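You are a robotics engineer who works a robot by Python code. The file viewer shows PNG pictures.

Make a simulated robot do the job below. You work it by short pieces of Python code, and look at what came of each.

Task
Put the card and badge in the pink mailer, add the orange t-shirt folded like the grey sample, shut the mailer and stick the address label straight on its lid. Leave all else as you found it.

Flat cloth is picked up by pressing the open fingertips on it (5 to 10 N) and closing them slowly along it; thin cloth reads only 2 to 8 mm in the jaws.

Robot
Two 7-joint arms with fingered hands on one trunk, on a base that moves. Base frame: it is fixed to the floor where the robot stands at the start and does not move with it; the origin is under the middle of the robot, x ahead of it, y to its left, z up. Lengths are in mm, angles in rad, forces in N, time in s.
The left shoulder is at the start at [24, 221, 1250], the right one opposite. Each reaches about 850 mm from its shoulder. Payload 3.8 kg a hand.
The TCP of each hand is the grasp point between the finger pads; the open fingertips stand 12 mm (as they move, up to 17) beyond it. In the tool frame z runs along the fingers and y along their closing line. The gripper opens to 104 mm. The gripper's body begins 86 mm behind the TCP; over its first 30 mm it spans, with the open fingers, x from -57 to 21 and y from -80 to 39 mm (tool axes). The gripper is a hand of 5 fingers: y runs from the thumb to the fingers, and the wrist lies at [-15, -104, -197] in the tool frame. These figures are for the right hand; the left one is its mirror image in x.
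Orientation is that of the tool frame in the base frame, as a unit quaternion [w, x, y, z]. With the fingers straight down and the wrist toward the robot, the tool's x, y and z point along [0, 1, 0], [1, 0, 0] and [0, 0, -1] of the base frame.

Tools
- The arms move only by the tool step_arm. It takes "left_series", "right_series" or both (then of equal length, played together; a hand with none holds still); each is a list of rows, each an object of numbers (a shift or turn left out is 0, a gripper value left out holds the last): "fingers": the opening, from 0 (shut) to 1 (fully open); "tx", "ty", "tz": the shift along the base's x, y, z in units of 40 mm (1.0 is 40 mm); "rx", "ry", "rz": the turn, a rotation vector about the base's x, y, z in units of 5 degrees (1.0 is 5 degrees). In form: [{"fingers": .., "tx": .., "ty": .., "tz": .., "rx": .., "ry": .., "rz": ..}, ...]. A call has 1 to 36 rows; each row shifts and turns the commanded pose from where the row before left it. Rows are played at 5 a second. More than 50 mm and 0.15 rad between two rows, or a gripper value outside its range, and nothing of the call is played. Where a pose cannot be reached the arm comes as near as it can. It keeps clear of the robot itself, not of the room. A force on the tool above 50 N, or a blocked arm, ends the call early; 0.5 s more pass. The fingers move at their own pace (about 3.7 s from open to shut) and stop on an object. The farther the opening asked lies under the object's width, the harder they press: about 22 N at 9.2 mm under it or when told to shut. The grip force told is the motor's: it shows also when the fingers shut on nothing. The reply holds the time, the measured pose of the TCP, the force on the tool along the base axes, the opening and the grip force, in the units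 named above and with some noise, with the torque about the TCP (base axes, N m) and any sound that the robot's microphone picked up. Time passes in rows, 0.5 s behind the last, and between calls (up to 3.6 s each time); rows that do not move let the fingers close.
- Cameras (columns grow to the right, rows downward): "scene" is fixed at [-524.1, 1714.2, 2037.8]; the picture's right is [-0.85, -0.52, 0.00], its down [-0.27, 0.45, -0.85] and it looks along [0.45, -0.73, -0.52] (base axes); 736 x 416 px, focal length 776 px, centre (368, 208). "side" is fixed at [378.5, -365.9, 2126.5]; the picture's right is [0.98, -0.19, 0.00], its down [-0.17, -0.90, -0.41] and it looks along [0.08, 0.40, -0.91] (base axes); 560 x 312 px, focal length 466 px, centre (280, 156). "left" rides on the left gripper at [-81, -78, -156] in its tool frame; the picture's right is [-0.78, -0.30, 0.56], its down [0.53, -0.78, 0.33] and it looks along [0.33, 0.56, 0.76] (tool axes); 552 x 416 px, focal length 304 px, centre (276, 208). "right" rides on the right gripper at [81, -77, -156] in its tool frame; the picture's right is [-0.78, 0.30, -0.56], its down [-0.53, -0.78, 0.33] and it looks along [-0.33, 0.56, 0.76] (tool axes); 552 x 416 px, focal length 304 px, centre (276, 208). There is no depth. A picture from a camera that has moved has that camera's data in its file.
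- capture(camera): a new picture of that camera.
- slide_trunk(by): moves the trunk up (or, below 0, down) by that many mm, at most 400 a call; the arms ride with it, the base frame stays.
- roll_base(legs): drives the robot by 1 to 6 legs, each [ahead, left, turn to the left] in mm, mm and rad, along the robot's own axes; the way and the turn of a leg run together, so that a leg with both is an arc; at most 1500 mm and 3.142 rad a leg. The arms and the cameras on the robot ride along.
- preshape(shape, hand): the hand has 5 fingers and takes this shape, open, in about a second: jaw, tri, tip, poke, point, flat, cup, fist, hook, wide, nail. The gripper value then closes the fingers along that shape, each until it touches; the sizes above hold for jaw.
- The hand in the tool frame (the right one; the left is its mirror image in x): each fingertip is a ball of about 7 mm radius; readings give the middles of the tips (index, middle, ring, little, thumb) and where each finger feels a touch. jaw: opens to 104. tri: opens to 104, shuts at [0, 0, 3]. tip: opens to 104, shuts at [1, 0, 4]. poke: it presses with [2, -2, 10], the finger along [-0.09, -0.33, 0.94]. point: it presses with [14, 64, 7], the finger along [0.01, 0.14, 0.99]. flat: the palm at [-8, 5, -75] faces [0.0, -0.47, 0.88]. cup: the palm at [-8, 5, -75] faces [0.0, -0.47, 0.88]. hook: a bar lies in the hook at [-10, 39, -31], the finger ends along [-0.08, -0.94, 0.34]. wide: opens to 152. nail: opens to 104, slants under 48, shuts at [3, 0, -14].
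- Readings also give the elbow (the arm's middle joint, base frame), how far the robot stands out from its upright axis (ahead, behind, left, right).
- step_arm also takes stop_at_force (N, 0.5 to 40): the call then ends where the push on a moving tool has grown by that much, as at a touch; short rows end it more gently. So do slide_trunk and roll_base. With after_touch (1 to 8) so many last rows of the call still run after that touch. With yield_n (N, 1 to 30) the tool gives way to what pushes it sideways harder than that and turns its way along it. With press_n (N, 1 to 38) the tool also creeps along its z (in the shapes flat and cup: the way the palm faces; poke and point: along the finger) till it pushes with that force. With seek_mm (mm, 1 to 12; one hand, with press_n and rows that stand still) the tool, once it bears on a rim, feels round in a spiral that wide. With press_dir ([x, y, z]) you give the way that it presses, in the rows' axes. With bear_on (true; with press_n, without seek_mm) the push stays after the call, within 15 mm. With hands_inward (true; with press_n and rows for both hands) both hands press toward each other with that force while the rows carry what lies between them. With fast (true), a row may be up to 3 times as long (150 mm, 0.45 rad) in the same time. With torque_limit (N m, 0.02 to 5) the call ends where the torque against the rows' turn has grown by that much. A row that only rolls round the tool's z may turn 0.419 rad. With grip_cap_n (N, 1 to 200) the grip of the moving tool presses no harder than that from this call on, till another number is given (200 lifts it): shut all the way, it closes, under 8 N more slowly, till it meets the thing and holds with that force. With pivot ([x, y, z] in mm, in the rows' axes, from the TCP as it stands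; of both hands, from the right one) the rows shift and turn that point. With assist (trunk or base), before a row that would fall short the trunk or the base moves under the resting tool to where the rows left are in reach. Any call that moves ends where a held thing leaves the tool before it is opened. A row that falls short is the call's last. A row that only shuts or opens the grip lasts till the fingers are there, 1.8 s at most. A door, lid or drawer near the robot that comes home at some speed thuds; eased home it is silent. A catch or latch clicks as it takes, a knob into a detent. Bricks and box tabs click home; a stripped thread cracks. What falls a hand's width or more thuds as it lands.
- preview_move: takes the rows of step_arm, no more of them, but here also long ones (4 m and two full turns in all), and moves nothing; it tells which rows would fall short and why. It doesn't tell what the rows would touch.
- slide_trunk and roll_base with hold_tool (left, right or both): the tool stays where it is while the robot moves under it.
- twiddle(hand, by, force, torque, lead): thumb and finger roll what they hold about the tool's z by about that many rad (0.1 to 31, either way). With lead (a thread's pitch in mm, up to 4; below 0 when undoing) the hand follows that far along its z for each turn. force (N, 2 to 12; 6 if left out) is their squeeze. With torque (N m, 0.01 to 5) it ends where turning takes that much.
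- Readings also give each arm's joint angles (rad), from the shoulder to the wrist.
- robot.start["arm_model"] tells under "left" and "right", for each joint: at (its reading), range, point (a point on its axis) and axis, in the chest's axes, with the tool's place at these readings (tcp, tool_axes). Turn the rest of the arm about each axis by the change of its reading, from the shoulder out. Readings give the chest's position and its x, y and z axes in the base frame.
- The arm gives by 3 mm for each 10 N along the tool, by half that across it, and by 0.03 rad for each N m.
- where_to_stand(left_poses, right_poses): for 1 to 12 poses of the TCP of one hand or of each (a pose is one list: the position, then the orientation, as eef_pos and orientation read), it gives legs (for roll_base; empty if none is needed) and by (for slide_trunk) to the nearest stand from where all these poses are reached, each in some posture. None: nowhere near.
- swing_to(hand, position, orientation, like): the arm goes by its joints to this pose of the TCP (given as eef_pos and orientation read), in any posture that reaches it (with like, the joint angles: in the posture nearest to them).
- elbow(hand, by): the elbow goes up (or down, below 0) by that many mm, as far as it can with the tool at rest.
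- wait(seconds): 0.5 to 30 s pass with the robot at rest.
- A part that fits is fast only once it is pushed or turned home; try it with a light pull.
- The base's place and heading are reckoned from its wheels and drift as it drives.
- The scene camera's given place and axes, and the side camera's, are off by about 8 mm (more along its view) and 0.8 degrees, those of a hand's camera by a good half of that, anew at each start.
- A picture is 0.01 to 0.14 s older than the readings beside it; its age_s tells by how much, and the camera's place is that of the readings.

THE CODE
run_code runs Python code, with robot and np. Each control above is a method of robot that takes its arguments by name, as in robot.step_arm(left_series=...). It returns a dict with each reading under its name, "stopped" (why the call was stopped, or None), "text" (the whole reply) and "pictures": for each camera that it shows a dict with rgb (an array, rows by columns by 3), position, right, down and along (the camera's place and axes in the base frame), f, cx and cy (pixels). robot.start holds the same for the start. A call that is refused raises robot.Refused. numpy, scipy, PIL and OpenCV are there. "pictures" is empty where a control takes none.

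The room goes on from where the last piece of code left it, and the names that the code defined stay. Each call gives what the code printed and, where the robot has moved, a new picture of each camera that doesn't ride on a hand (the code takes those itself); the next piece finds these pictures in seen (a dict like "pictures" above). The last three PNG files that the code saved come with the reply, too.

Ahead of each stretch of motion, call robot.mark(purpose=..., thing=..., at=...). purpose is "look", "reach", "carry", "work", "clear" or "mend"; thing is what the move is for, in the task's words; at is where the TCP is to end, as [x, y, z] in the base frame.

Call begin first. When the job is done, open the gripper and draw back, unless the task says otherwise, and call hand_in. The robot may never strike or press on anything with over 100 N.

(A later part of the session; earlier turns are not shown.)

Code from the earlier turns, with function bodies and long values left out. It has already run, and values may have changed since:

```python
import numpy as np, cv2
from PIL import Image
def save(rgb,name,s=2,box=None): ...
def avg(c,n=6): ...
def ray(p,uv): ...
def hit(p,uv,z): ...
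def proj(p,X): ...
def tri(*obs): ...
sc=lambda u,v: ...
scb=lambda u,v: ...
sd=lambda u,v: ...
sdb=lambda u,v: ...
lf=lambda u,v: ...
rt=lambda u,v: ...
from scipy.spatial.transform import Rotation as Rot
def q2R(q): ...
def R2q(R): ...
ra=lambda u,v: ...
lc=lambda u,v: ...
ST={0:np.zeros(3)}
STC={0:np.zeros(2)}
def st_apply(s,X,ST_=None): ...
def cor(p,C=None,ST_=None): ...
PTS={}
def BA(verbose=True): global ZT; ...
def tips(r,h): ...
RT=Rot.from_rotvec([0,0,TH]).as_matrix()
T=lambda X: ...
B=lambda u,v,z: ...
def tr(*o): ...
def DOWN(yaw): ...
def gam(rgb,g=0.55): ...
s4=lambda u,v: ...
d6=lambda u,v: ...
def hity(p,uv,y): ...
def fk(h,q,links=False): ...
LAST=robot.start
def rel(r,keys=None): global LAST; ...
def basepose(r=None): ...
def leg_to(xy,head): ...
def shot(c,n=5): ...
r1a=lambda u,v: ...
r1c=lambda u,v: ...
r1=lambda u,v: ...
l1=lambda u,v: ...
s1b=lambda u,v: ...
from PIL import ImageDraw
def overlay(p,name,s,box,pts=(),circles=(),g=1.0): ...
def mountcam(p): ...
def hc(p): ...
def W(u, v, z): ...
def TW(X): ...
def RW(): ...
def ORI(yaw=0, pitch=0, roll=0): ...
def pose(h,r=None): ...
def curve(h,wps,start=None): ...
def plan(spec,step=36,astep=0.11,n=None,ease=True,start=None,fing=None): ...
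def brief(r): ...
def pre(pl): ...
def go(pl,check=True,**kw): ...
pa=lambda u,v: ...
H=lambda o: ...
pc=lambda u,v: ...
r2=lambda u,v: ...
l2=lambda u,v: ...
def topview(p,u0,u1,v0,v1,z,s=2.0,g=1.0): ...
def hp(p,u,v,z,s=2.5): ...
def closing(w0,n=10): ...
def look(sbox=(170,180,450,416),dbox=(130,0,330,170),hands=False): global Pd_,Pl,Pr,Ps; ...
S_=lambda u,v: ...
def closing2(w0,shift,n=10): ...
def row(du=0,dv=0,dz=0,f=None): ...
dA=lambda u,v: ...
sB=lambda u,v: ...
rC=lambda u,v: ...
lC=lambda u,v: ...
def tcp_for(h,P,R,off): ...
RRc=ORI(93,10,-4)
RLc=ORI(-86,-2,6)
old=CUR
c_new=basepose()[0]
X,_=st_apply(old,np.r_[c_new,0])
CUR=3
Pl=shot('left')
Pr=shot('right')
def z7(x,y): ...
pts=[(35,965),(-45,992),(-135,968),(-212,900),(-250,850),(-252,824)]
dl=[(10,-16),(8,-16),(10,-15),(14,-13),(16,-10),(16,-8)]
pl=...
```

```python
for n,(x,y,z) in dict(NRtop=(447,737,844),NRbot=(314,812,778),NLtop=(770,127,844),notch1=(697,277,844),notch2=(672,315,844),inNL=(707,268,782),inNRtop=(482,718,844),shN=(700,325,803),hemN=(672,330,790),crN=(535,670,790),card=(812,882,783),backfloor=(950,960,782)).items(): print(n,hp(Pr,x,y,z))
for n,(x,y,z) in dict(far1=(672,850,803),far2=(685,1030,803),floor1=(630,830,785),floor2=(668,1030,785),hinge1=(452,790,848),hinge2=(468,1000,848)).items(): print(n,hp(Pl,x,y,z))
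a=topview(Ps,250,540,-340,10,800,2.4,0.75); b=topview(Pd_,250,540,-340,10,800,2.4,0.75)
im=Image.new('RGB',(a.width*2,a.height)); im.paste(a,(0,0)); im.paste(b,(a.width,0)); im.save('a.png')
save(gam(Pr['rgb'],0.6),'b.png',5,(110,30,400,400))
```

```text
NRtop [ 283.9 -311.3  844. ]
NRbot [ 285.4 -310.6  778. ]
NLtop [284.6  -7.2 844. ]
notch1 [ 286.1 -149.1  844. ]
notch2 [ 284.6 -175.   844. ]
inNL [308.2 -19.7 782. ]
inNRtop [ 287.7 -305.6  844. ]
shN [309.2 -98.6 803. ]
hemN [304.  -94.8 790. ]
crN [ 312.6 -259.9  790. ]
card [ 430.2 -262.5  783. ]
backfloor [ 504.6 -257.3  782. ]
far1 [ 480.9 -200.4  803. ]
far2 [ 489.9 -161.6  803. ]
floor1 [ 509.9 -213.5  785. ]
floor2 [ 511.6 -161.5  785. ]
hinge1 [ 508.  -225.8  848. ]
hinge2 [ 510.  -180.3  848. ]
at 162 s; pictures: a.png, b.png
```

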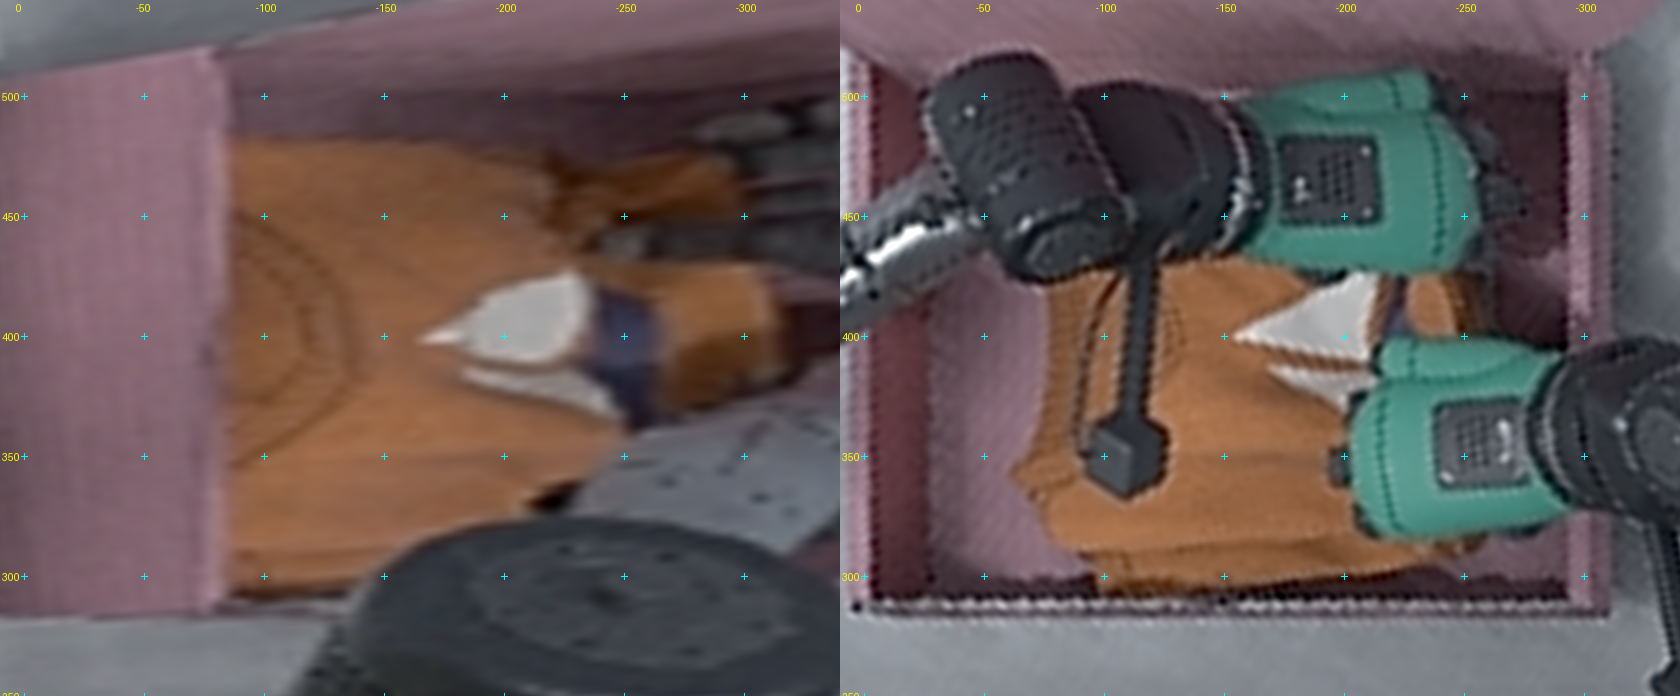

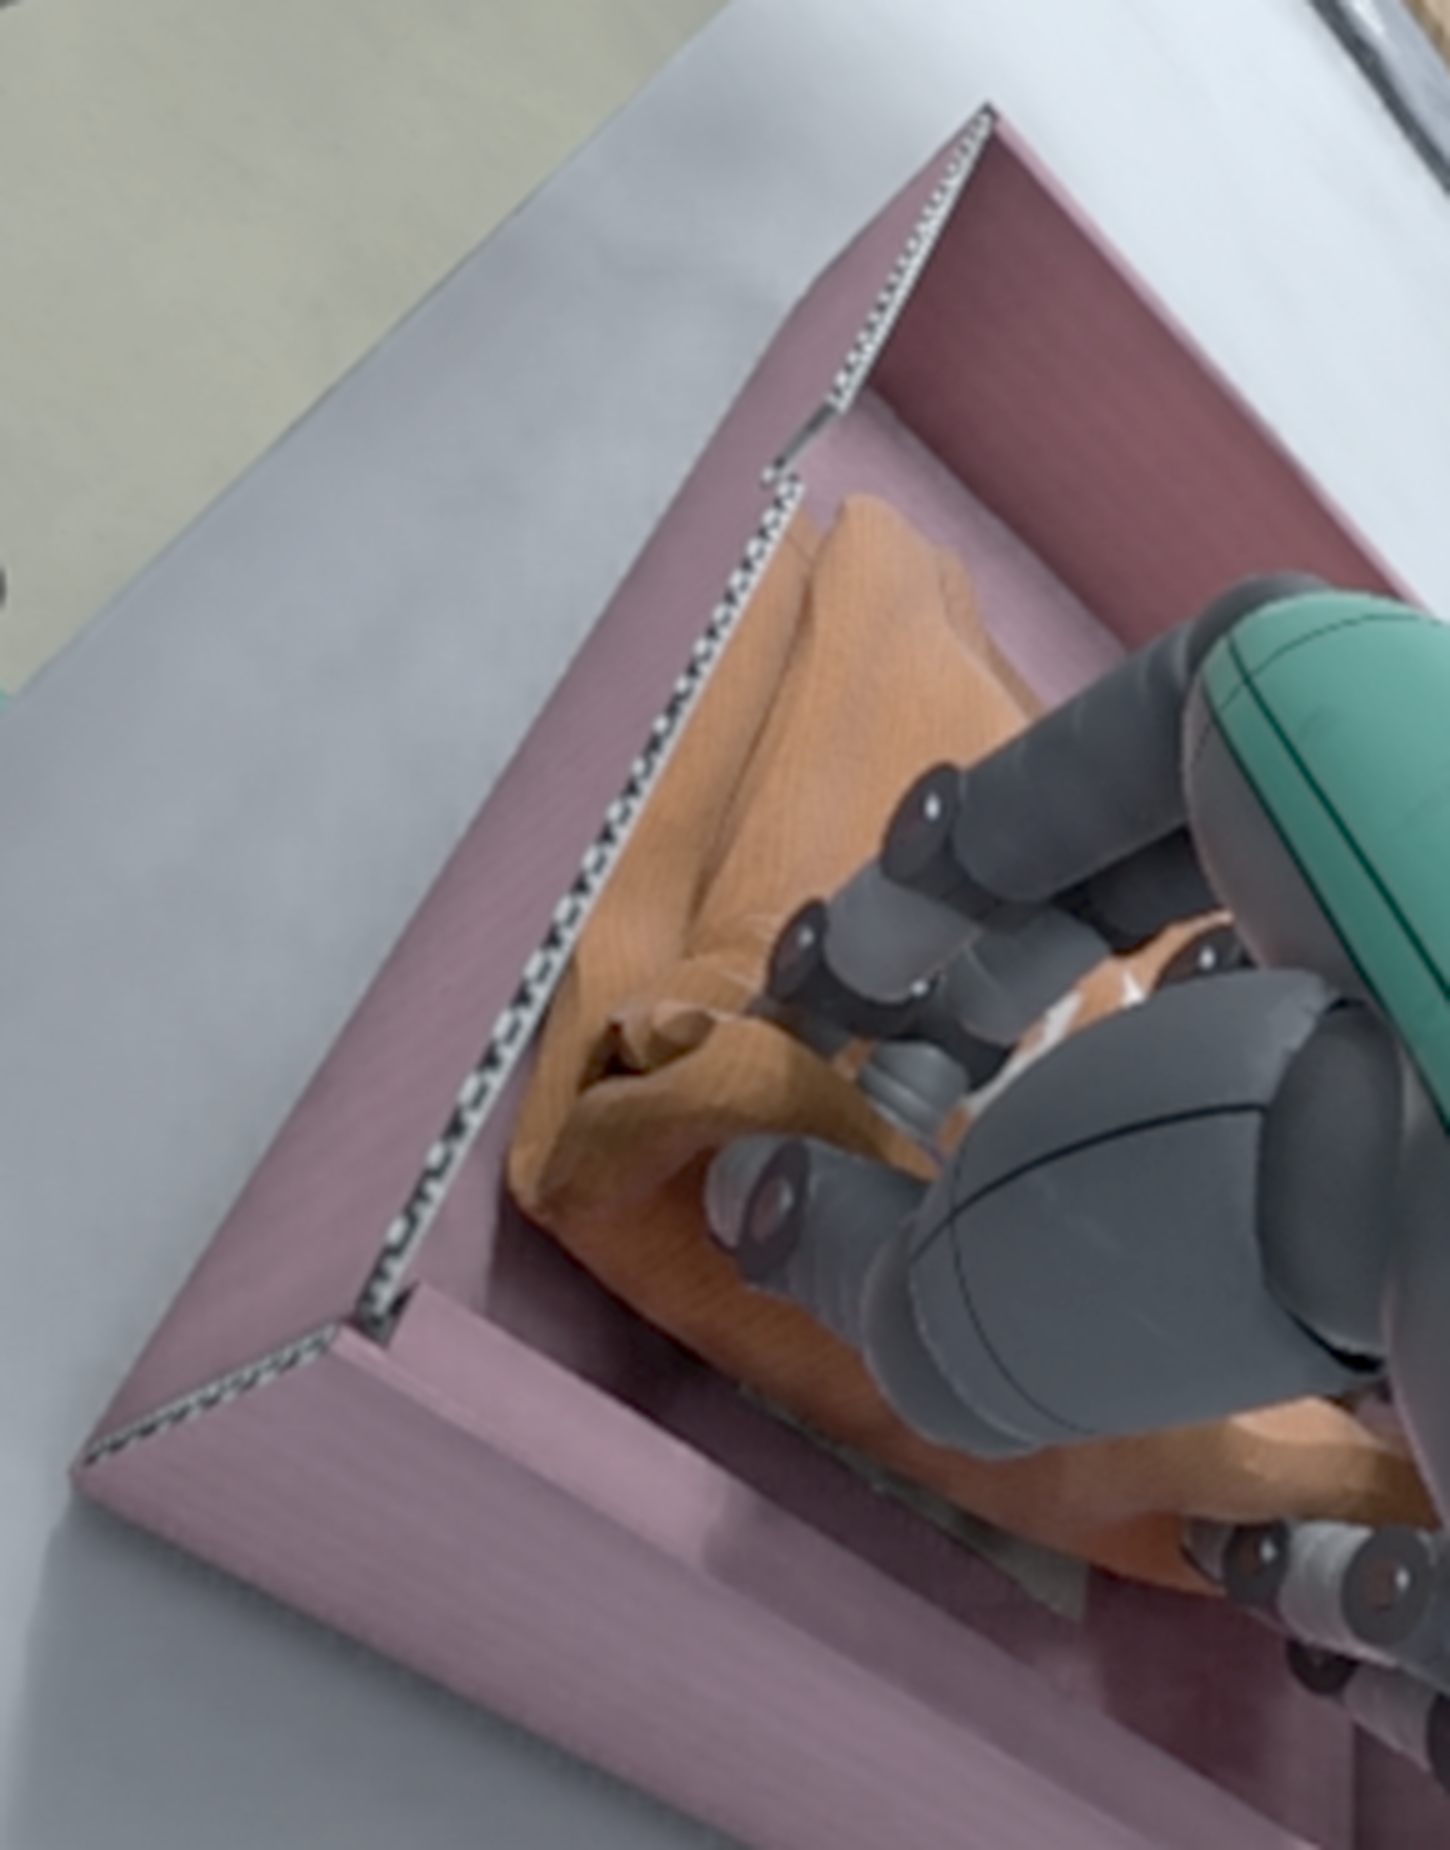

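```python
robot.mark(purpose='clear',thing='orange t-shirt',at=W(338,-275,935).tolist())
op=lambda w0:[row(0,0,0,f=w0),row(0,0,0,f=34),row(0,0,1),row(0,0,2),row(0,0,4)]
sL=(W(445,-236.7,822.8),pose('left')[1]); sR=(W(333.7,-252.7,831),pose('right')[1])
pl=plan({'left':[(W(443,-234,870),ORI(-84,-2,6)),(W(436,-205,945),ORI(-72,-2,4))],'right':[(W(334,-253,878),ORI(93,10,-4)),(W(340,-285,950),ORI(80,8,-2))]},step=26,start={'left':sL,'right':sR})
pl={'left_series':op(34)+pl['left_series'],'right_series':op(30)+pl['right_series']}
pl['right_series'][1]['fingers']=30/104
r=go(pl)
look(sbox=(280,90,500,290),dbox=(170,100,400,312),hands=True)
```

```text
PREVIEW every row is in reach
t 165.3 stopped=None
 left tcp(table) [ 436.1 -204.7  945.4] F [-0.3 -0.4 -0.1] grip 34.3/0.2N elbow [ 260.  164. 1042.] q [0.74, 0.33, -0.98, 1.89, 0.81, -1.34, -0.13]
 right tcp(table) [ 339.8 -284.8  950. ] F [-0.1  0.   0.2] grip 29.7/0.1N elbow [  67. -620. 1135.] q [-0.19, 1.19, -0.09, 2.35, 1.59, -0.98, -0.82]
  | left joints allow a turn about the tool's z of: [2.967, -1.571]
  | right joints allow a turn about the tool's z of: [0.349, -3.142]
at 165 s; pictures: scene, side, a.png, b.png, c.png
```

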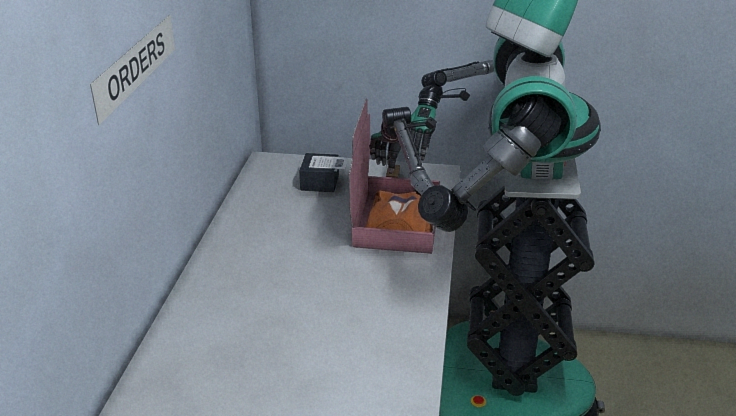

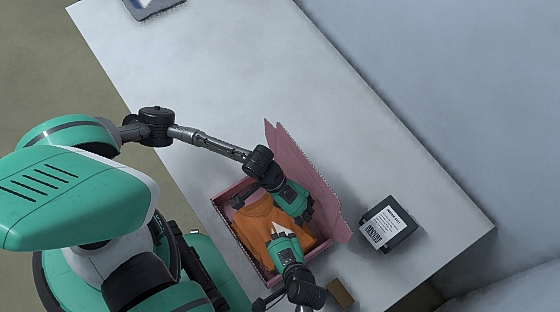

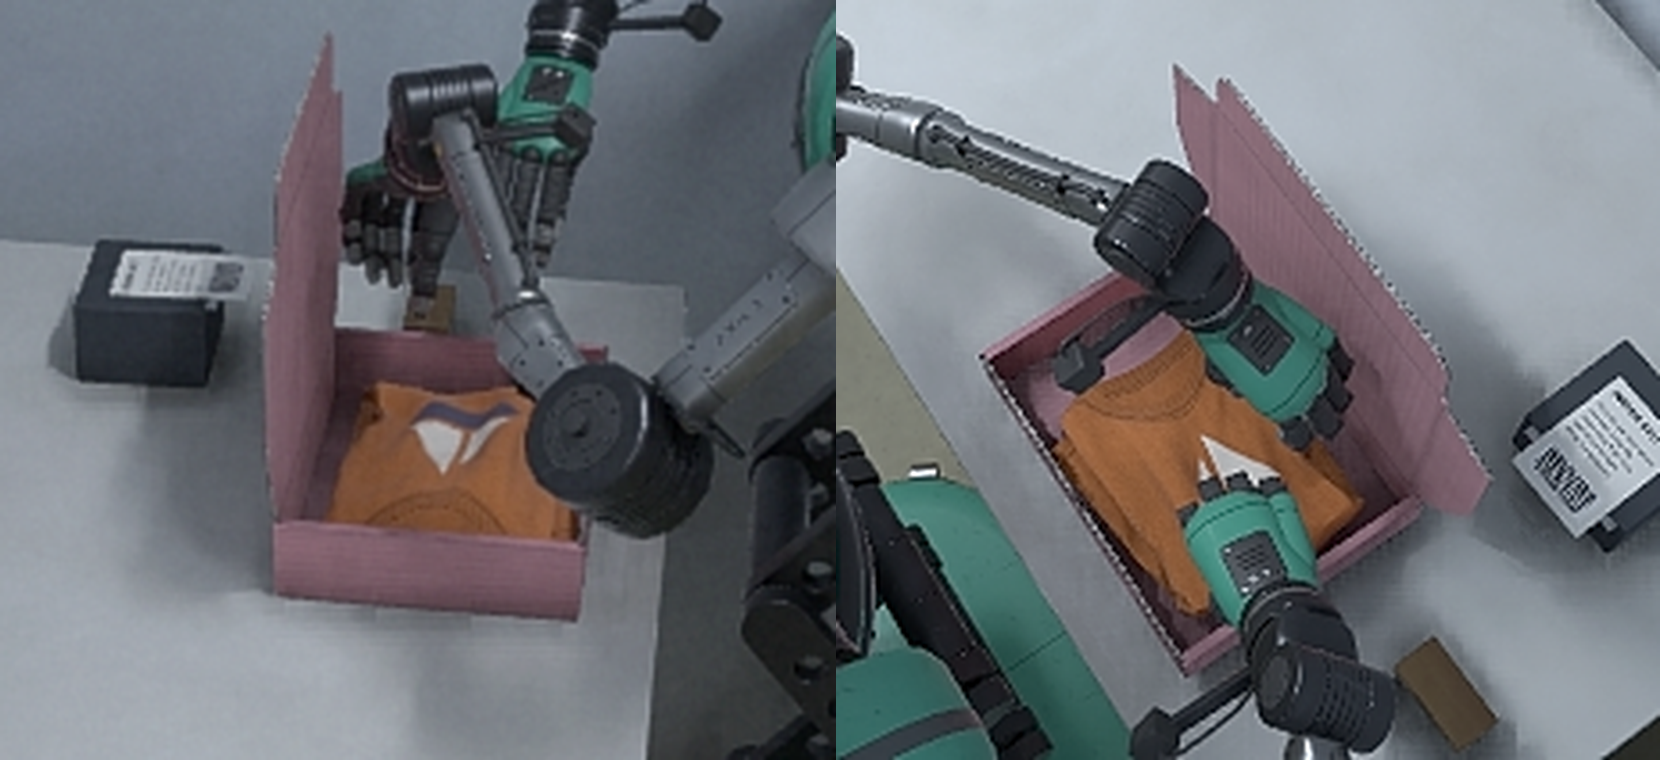

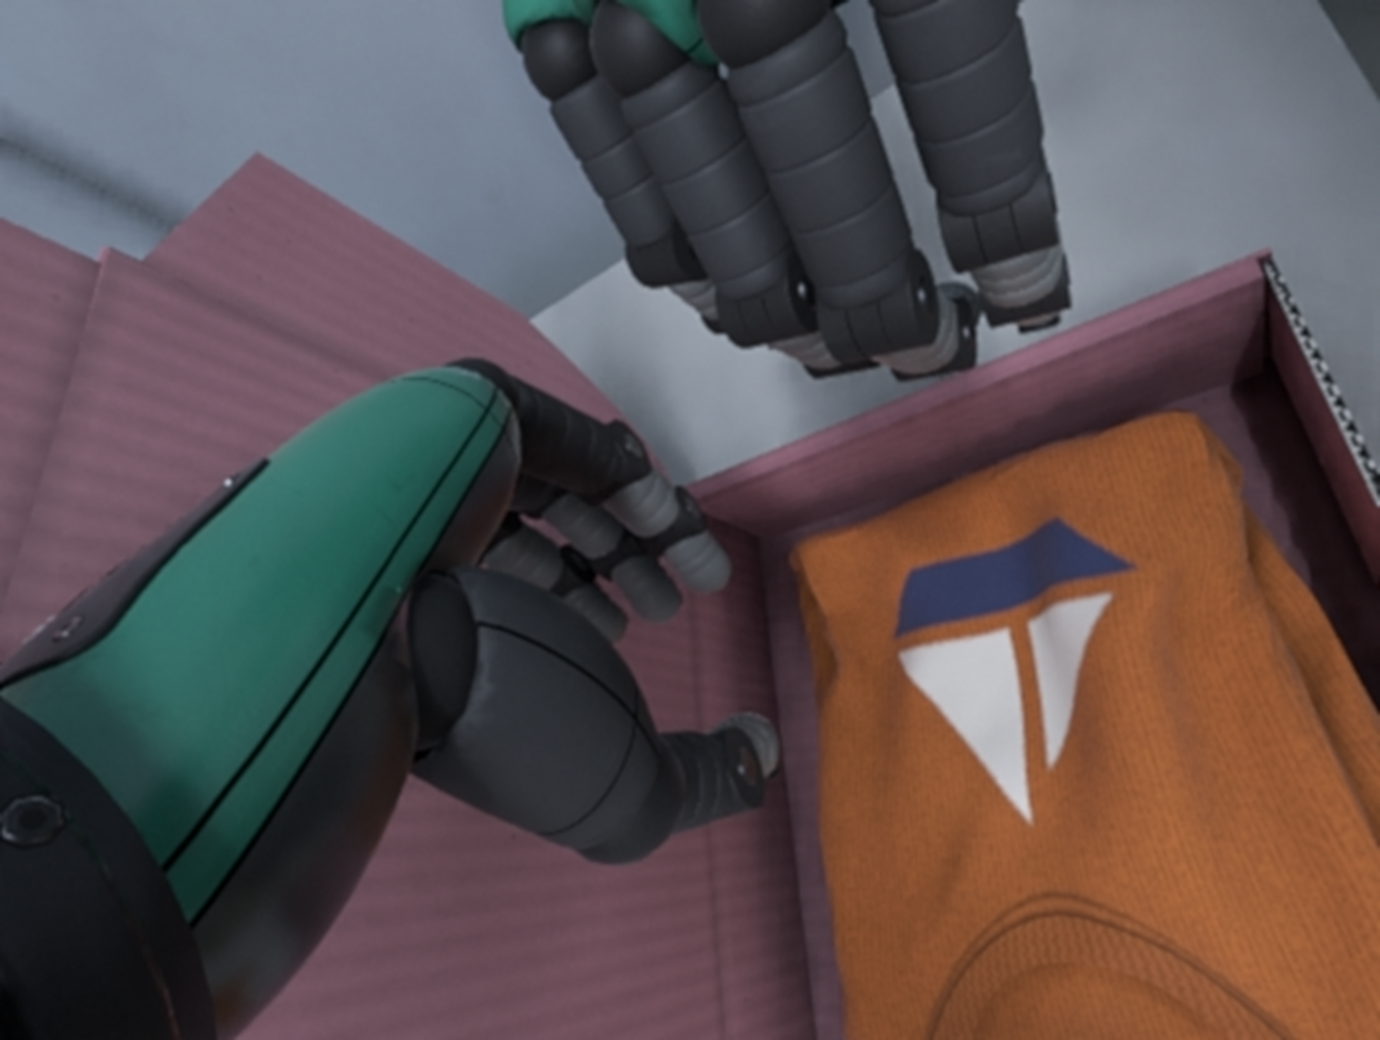

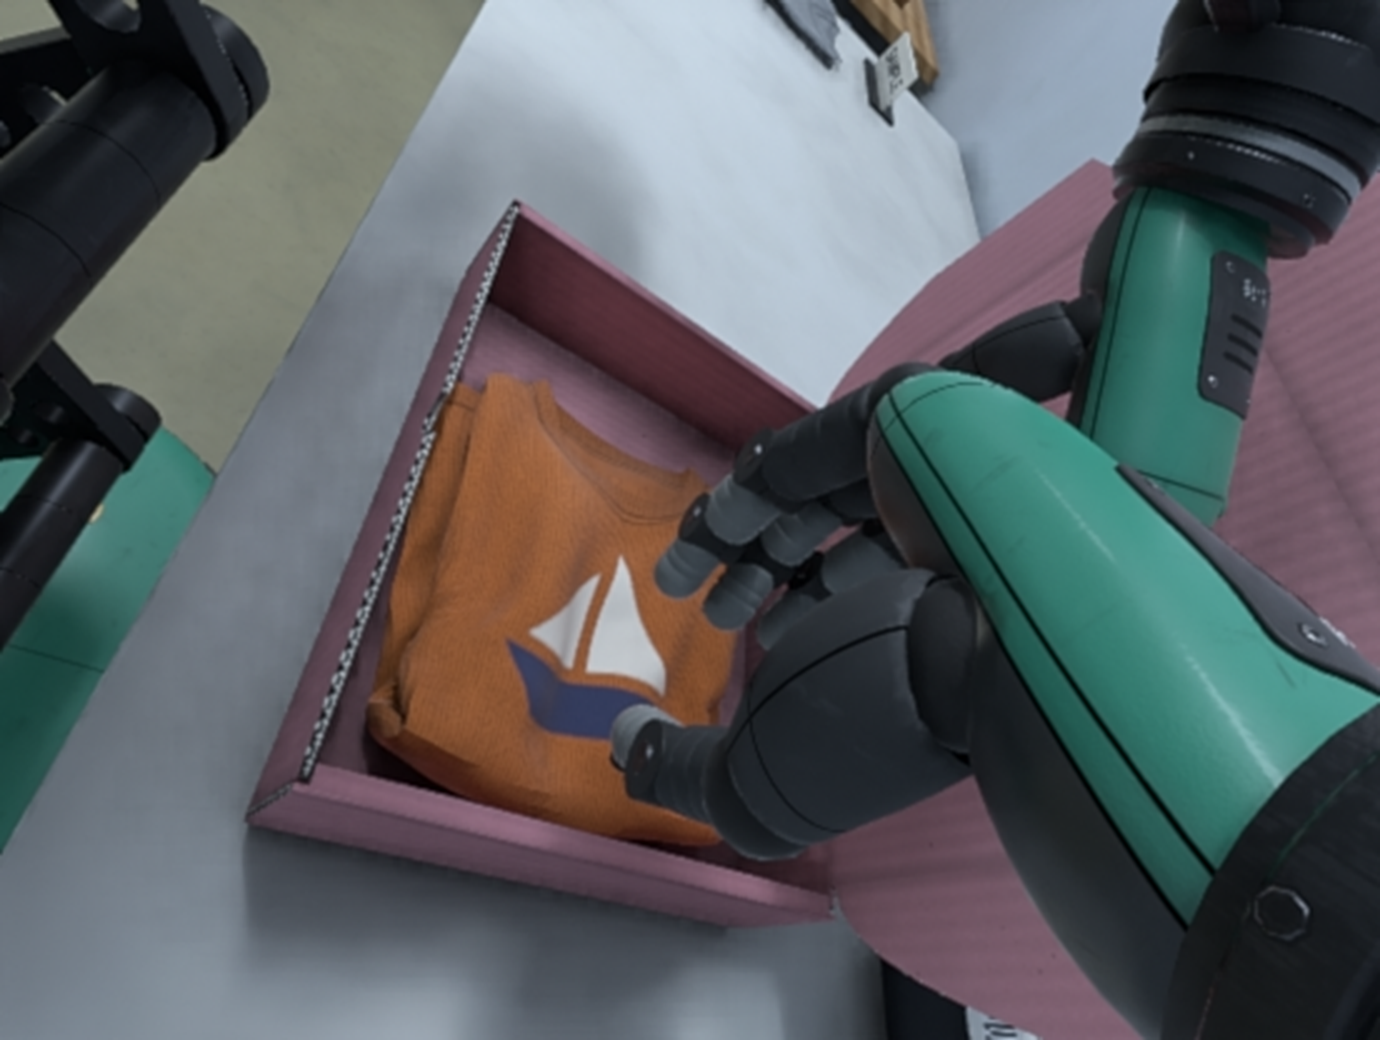

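```python
def t2(a,b):
    X,e=tri((hc(Pl),np.array(a)/2.5),(hc(Pr),np.array(b)/2.5)); return TW(X).round(1),np.round(e,1)
for n,a,b in [('mast',(1031,826),(621,555)),('sail2',(1052,770),(599,573)),('hullN',(1135,567),(508,640)),('sailN',(1113,593),(529,633)),('sailF',(898,654),(663,697)),('boxNRin',(1263,262),(312,768))]: print(n,t2(a,b))
for z in(800,815): print(z,[hp(Pl,x,y,z)[:2].round().tolist() for x,y in[(795,550),(900,508),(1050,445),(1180,412),(1240,470),(1300,580),(825,800),(845,1030)]])
for z in(795,810): print(z,[hp(Pr,x,y,z)[:2].round().tolist() for x,y in[(370,710),(390,750),(480,795),(700,845),(490,376),(545,382),(690,470),(462,385)]])
def frontview(p,v0,v1,z0,z1,u,s=2.0,g=0.8,hand=True):
    vv,zz_=np.meshgrid(np.arange(v1,v0,-1/s),np.arange(z1,z0,-1/s))
    P=np.stack([np.full_like(vv,u),vv,zz_],-1)
    if hand and p['cam'] in('left','right'):
        q=hc(p); X=P@RW().T+W(0,0,0)-q['position']
    else: q=cor(p); X=P@RT.T-q['position']
    zz=X@q['along']
    mx=(q['cx']+q['f']*(X@q['right'])/zz-0.5).astype(np.float32); my=(q['cy']+q['f']*(X@q['down'])/zz-0.5).astype(np.float32); mx[zz<0]=-9
    im=Image.fromarray(cv2.remap(gam(p['rgb'],g),mx,my,cv2.INTER_CUBIC)); d=ImageDraw.Draw(im)
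    for z in range(int(np.ceil(z0/50)*50),int(z1),50):
        d.text((2,(z1-z)*s-5),str(z),fill='yellow')
        for v in range(int(np.ceil(v0/50)*50),int(v1),50):
            x,y=(v1-v)*s,(z1-z)*s; d.line([x-3,y,x+3,y],fill='cyan'); d.line([x,y-3,x,y+3],fill='cyan')
    for v in range(int(np.ceil(v0/50)*50),int(v1),50): d.text(((v1-v)*s-8,2),str(v),fill='yellow')
    return im
frontview(Pl,-380,60,780,1140,509,3).save('a.png'); frontview(Pr,-380,60,780,1140,506,3).save('b.png'); frontview(Pd_,-380,60,780,1140,507,3).save('c.png')
```

```text
mast (array([ 403.2, -157.4,  800.8]), array([1.9, 1.9]))
sail2 (array([ 391.4, -174.7,  802.9]), array([2., 2.]))
hullN (array([ 347.4, -234. ,  818.7]), array([1.9, 1.9]))
sailN (array([ 356. , -227.2,  818.1]), array([1.9, 1.9]))
sailF (array([ 438.4, -224.4,  802.4]), array([2.5, 2.5]))
boxNRin (array([ 288.4, -308.2,  846.8]), array([2.7, 2.7]))
800 [[482.0, -283.0], [429.0, -287.0], [366.0, -294.0], [322.0, -291.0], [312.0, -264.0], [308.0, -224.0], [484.0, -173.0], [488.0, -92.0]]
815 [[474.0, -277.0], [424.0, -281.0], [364.0, -288.0], [323.0, -284.0], [313.0, -259.0], [309.0, -221.0], [476.0, -173.0], [480.0, -96.0]]
795 [[308.0, -269.0], [320.0, -281.0], [359.0, -288.0], [470.0, -284.0], [311.0, -85.0], [340.0, -69.0], [443.0, -72.0], [299.0, -100.0]]
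810 [[305.0, -274.0], [316.0, -285.0], [353.0, -292.0], [459.0, -288.0], [307.0, -100.0], [335.0, -84.0], [432.0, -87.0], [296.0, -114.0]]
at 165 s; pictures: a.png, b.png, c.png
```

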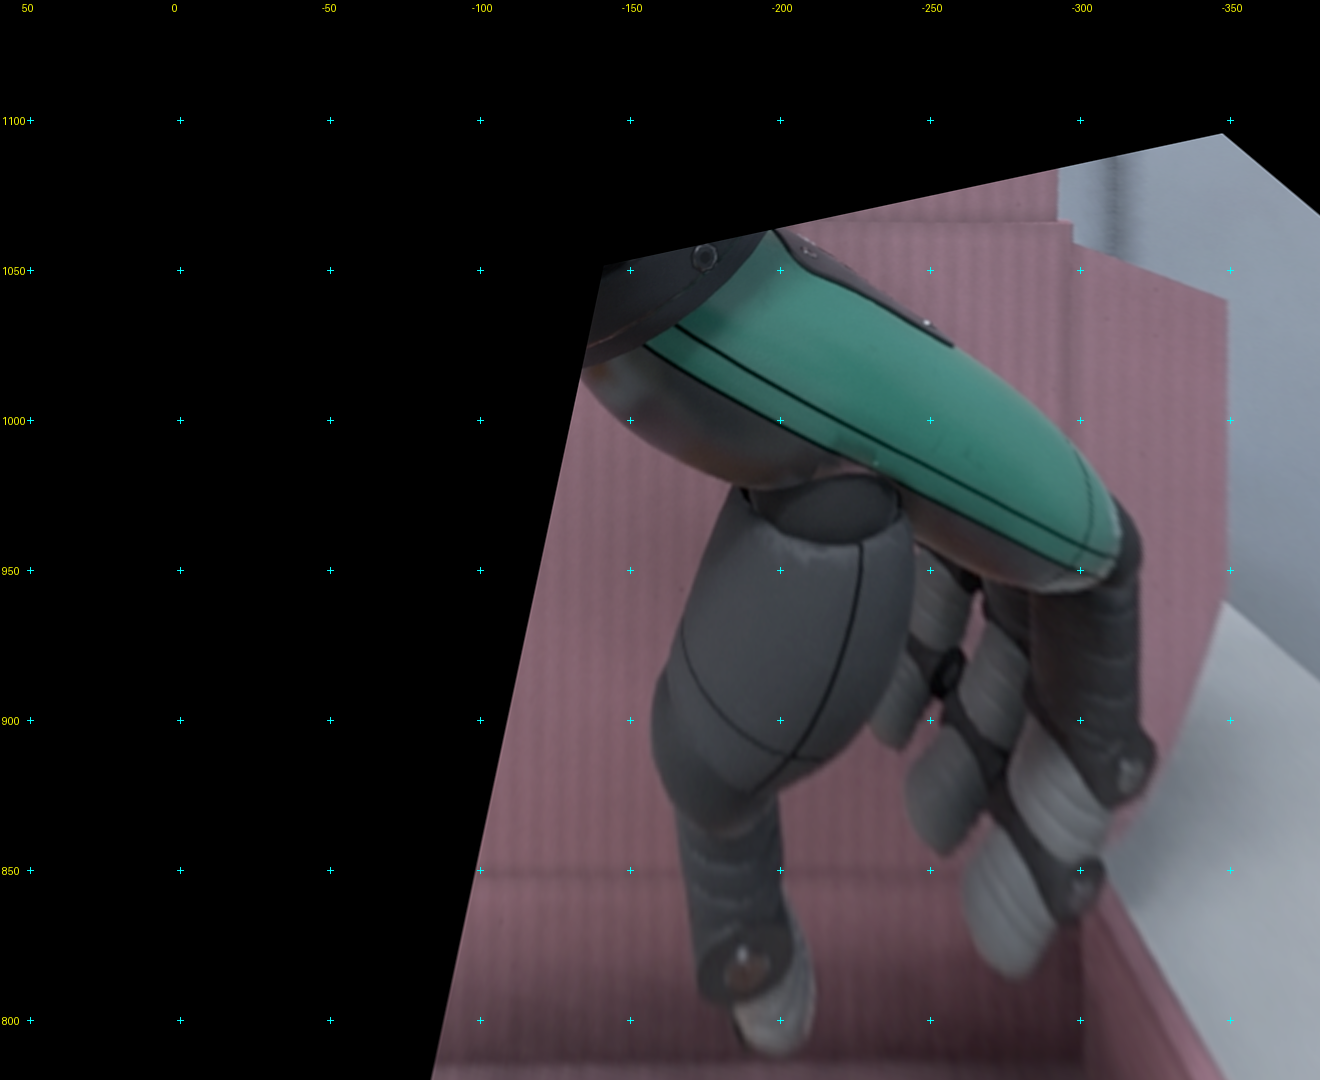

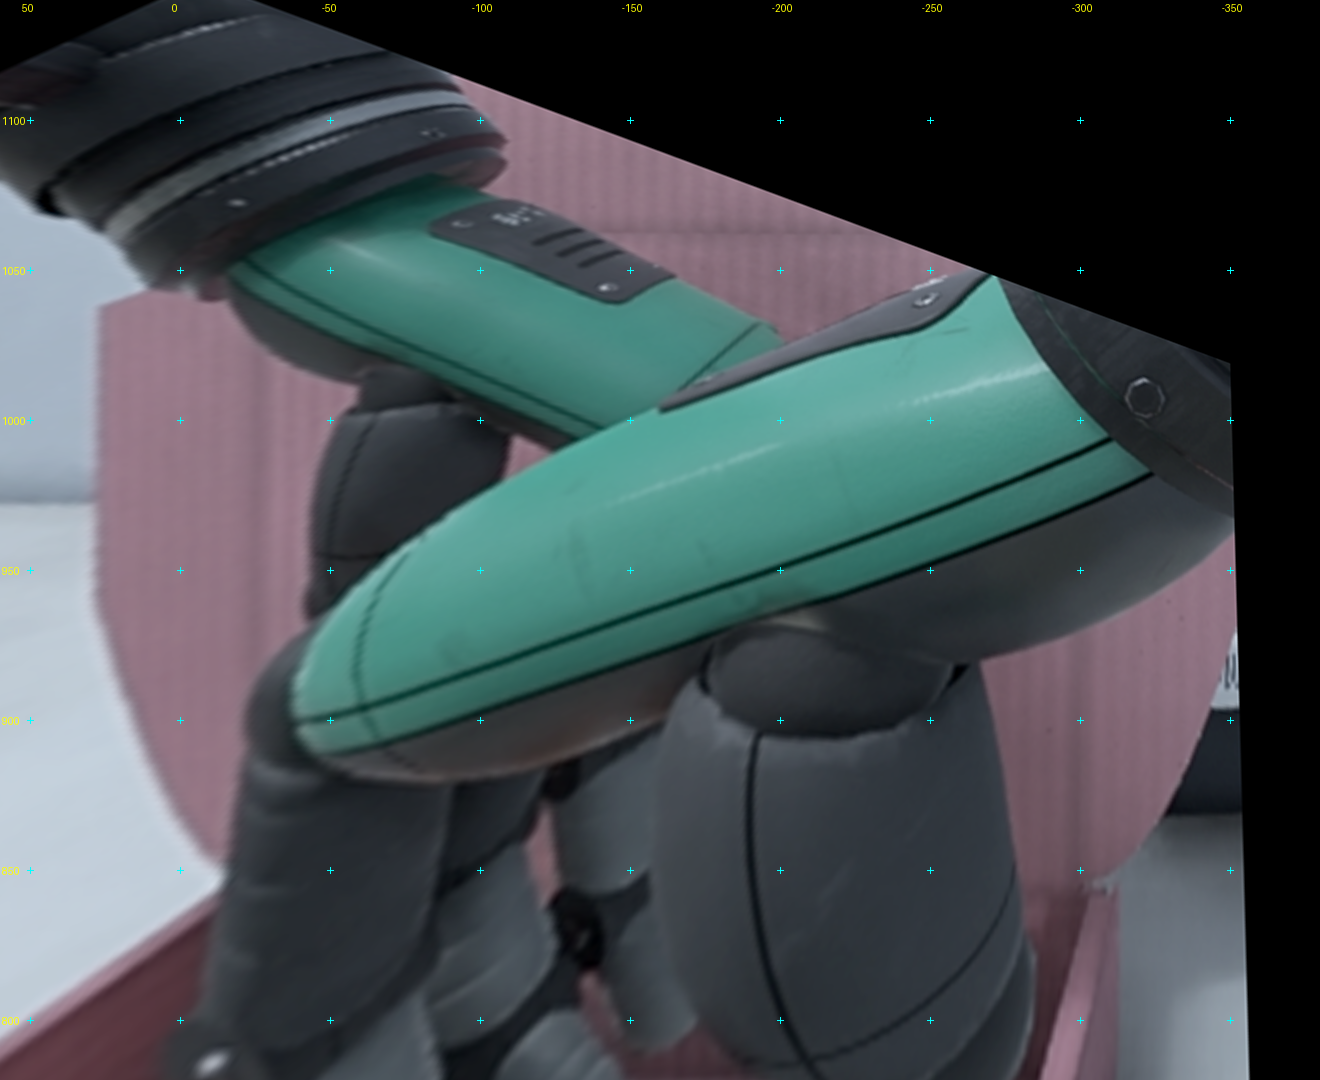

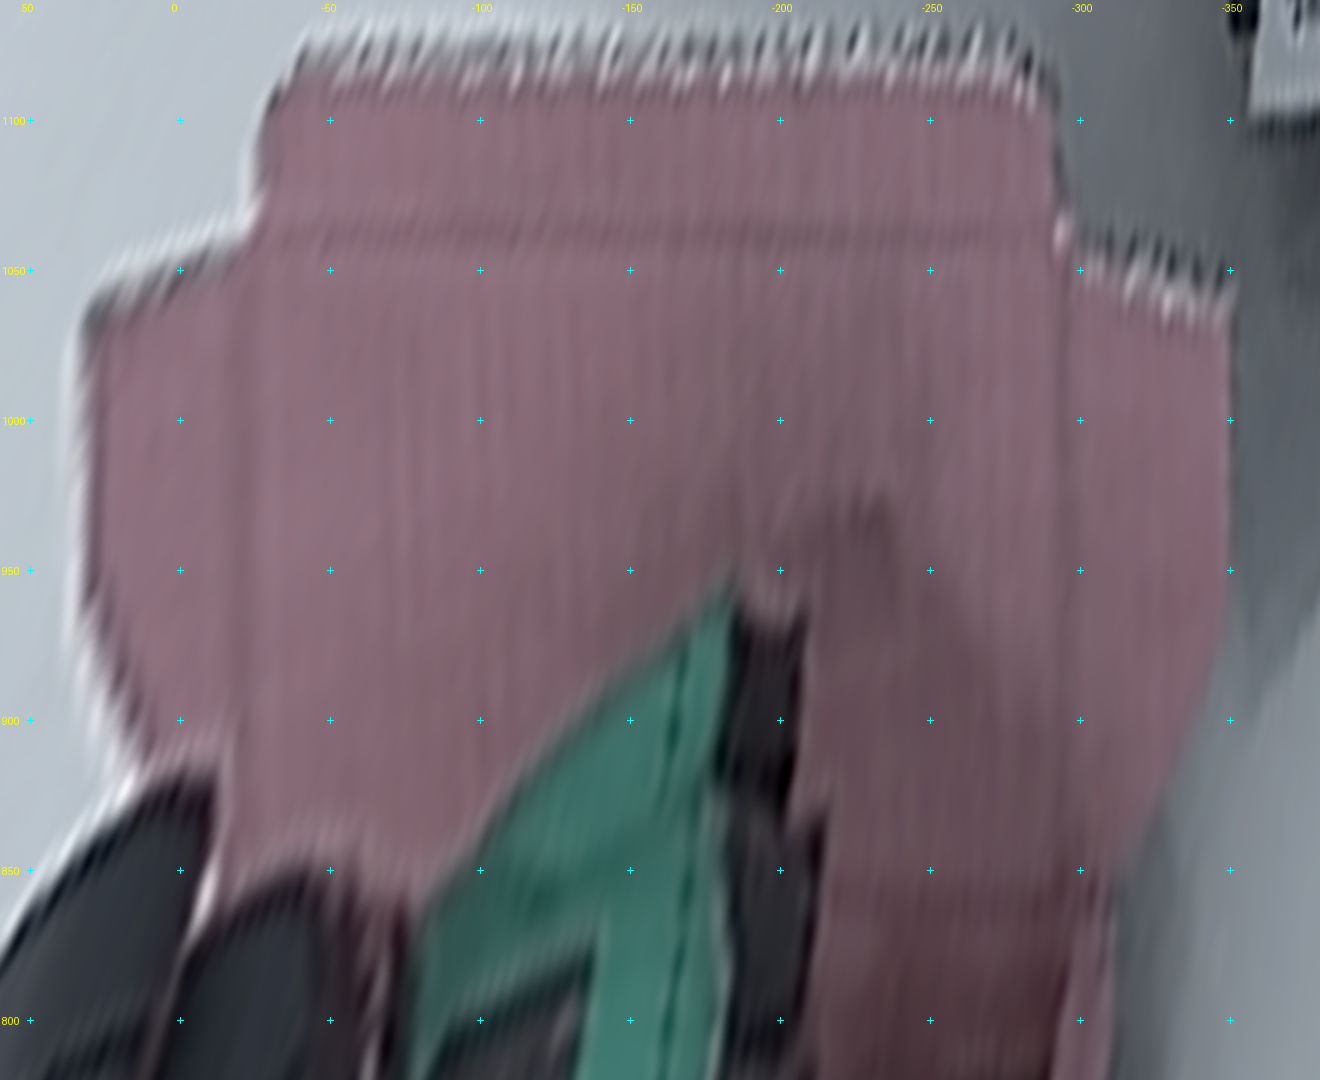

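```python
save(gam(Ps['rgb'],0.6),'a.png',4,(400,240,736,416))
save(gam(Ps['rgb'],0.7),'b.png',4,(380,0,640,170))
for uv in[(610,331),(700,339),(730,341)]: print(T(hit(cor(Ps),uv,0)))
am=robot.start['arm_model']['right']; print(am)
print(LAST['chest position'],TW(LAST['chest position']),LAST['stands out'])
```

```text
[-405.1 -689.4   -0. ]
[-746.9 -689.7    0. ]
[-859.8 -693.9    0. ]
{'at': [0.37786, 0.8889, -0.0014, 2.00695, 0.83741, -1.54182, 0.32987], 'range': [[-1.15192, 2.96706], [-0.40143, 2.56563], [-2.56563, 2.56563], [0.03491, 2.51327], [-2.86234, 2.86234], [-2.00713, 2.00713], [-3.00197, 3.00197]], 'point': [[39.9, -152.1, 0.3], [39.9, -221.1, 0.2], [60.2, -289.1, -51.1], [135.3, -447.8, -159.9], [231.3, -434.1, -110.1], [397.3, -360.8, 19.5], [432.4, -360.4, -22.9]], 'axis': [[0.0, -1.0, 0.0], [-0.9294, 0.0, -0.369], [0.2325, -0.7764, -0.5858], [-0.2851, -0.6303, 0.7222], [0.7446, 0.3288, 0.5809], [0.2576, -0.9444, 0.2044], [0.6371, 0.007, -0.7707]], 'slides': [False, False, False, False, False, False, False], 'tcp': [510.4, -344.4, -172.8], 'tool_axes': [[-0.0084, 1.0, 0.0021], [0.999, 0.0083, 0.045], [0.045, 0.0025, -0.999]]}
[66.6, -99.4, 1251.5] [  24.5 -128.5 1251.5] [460.0, 360.0, 360.0, 570.0]
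at 165 s; pictures: a.png, b.png
```

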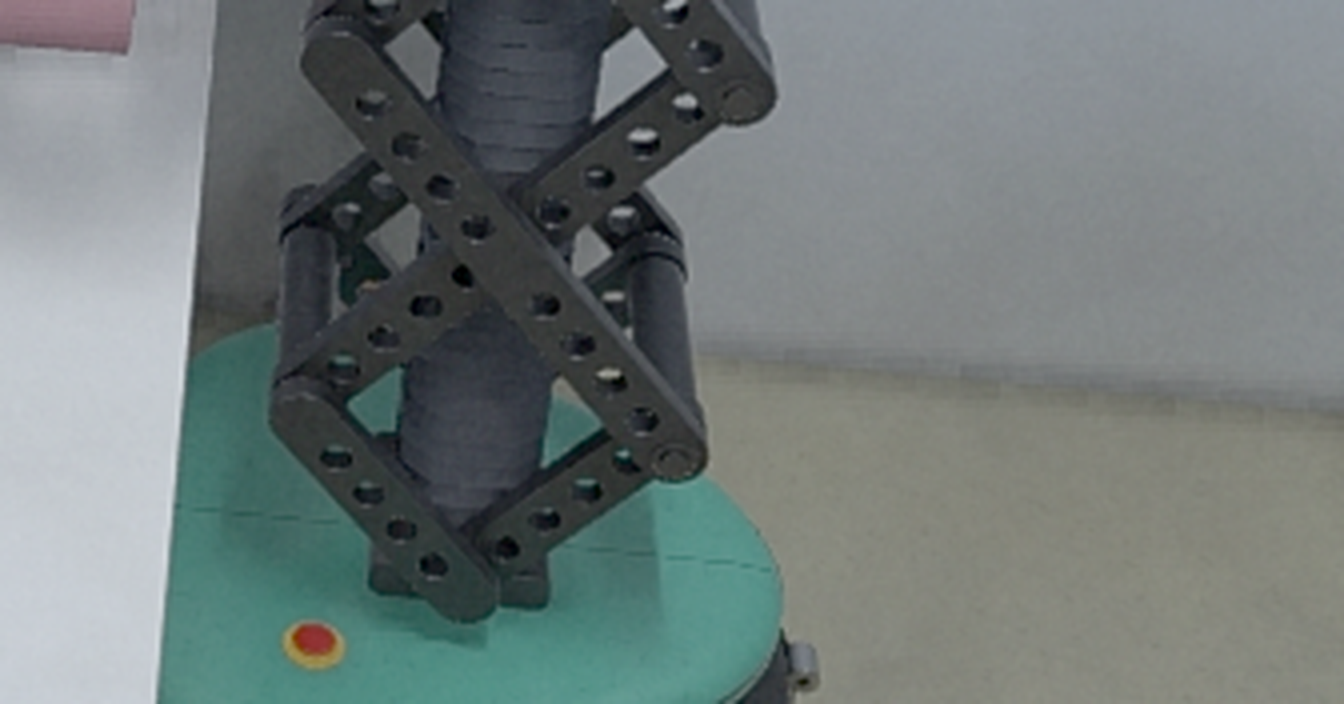

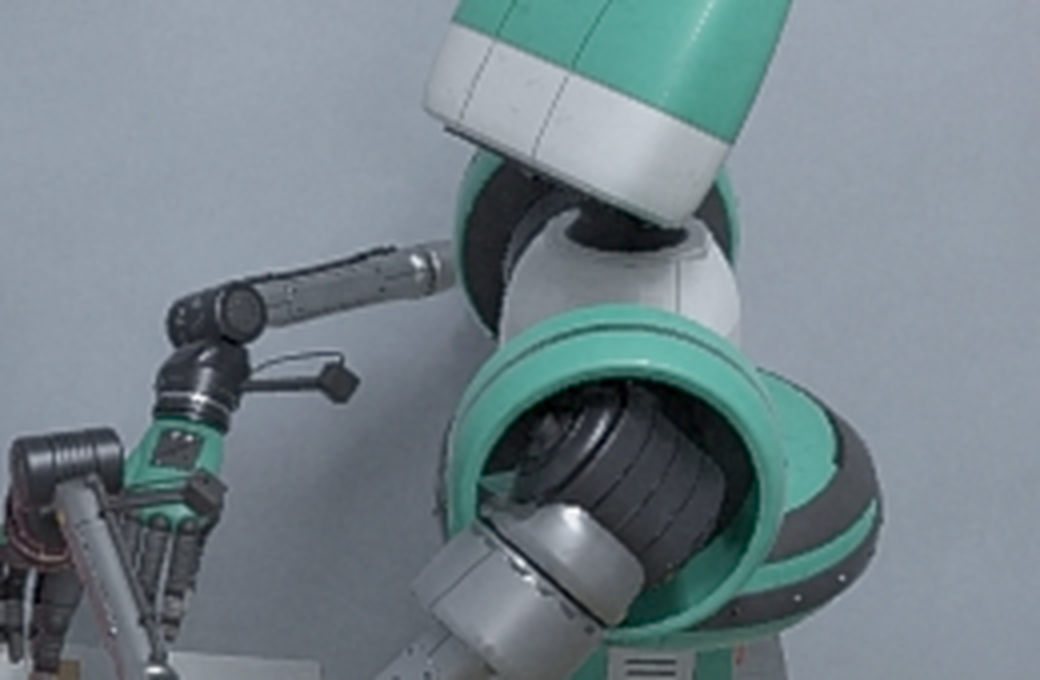

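```python
def Rt(ax,deg): # rotation about a table axis, in told base axes
    return Rot.from_rotvec(RW()@np.array(ax,float)*np.radians(deg)).as_matrix()
def Rtab(ax,deg): return Rot.from_rotvec(np.array(ax,float)*np.radians(deg)).as_matrix()
def sh(wps,d): return [(p+RW()@np.array([d[0],d[1],0.]),R) for p,R in wps]
def flap_wps(uL,zc,v,r=37):
    C=np.array([uL,v,zc]); out=[(W(uL,v,zc+r+32),ORI(0,0)),(W(uL,v,zc+r),ORI(0,0))]
    for ph,pi in[(20,24),(40,47),(60,68),(95,70),(130,70)]:
        out.append((W(*(C+Rtab([0,1,0],-ph)@[0,0,r])),ORI(0,pi)))
    return out
def wing_wps(h,uL,vc,z=985,r=37,beta=30):
    s=1 if h=='left' else -1; C=np.array([uL,vc,z]); R0=ORI(0,0,-s*(90-beta))
    zt=RW().T@R0[:,2]
    out=[(W(*(C+[0,s*r,0]-45*zt)),R0),(W(*(C+[0,s*r,0])),R0)]
    for ph,ya in[(20,21),(40,42),(58,60),(90,63),(115,65)]:
        out.append((W(*(C+Rtab([0,0,1],s*ph)@[0,s*r,0])),Rt([0,0,1],s*ya)@R0))
    return out
for d in[(48,-54),(0,-54),(80,-54)]:
    print('shift',d)
    fw=flap_wps(510,1066.5,-120)
    via=[(W(410,-150,1060),ORI(-35,0)),(W(450,-125,1135),ORI(-8,0))]
    pre(plan({'left':sh(via+fw,d)},n=34))
    for beta in(30,45):
        L=[(W(400,0,1050),ORI(0,0,-20))]+wing_wps('left',510,-23,beta=beta); R_=[(W(400,-340,1020),ORI(20,0,20))]+wing_wps('right',507,-299,beta=beta)
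        pre(plan({'left':sh(L,d),'right':sh(R_,d)},n=34))
```

```text
shift (48, -54)
PREVIEW every row is in reach
PREVIEW every row is in reach
PREVIEW every row is in reach
shift (0, -54)
PREVIEW every row is in reach
PREVIEW left hand would fall short: row 13, 14 (row 13: joint 4 at its end (1 is at the shoulder); short by 15.0 mm and 0.105 rad; another posture of the arm reaches the last pose; with assist the robot looks for a place from which the rows are in reach)
PREVIEW left hand would fall short: row 13, 14 (row 13: joint 4 at its end (1 is at the shoulder); short by 5.0 mm and 0.035 rad; another posture of the arm reaches the last pose; with assist the robot looks for a place from which the rows are in reach)
shift (80, -54)
PREVIEW every row is in reach
PREVIEW every row is in reach
PREVIEW every row is in reach
at 165 s; pictures: scene, side
```

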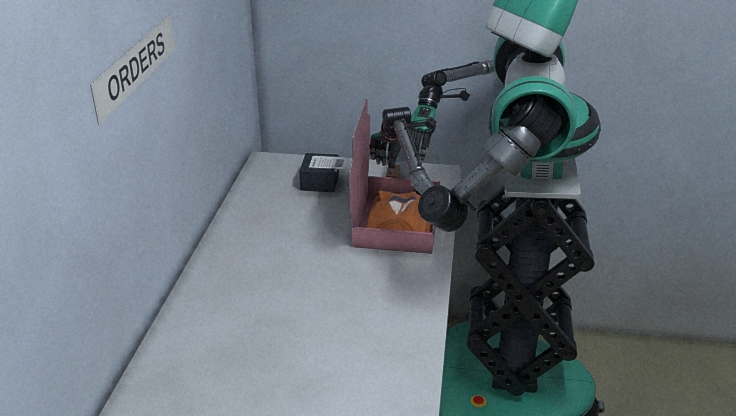

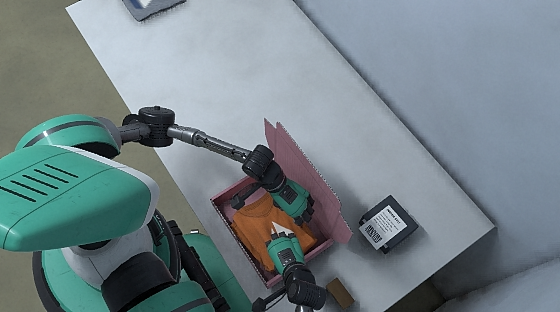

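```python
def FLIP(yaw,pitch,roll=0): return ORI(yaw,pitch,roll)@Rot.from_euler('z',180,degrees=True).as_matrix()
for d in[(60,-54),(90,-54),(120,-54)]:
    print('shift',d)
    w=[(W(420,-380,960),ORI(20,30)),(W(560,-375,862),ORI(0,62)),(W(598,-375,856),ORI(0,62)),(W(560,-375,900),ORI(0,60)),(W(420,-250,950),ORI(0,50)),(W(365,-170,915),ORI(0,45)),(W(350,-170,875),ORI(0,50))]
    pre(plan({'right':sh(w,d)},n=34))
    w=[(W(420,-150,1100),ORI(-30,0)),(W(520,-140,1050),ORI(0,-5)),(W(460,-140,1050),ORI(0,0)),(W(360,-140,980),ORI(0,5)),(W(305,-140,860),ORI(0,10)),(W(272,-140,870),ORI(0,40))]
    pre(plan({'left':sh(w,d)},n=34))
```

```text
shift (60, -54)
PREVIEW every row is in reach
PREVIEW every row is in reach
shift (90, -54)
PREVIEW every row is in reach
PREVIEW every row is in reach
shift (120, -54)
PREVIEW every row is in reach
PREVIEW every row is in reach
at 165 s; pictures: scene, side
```

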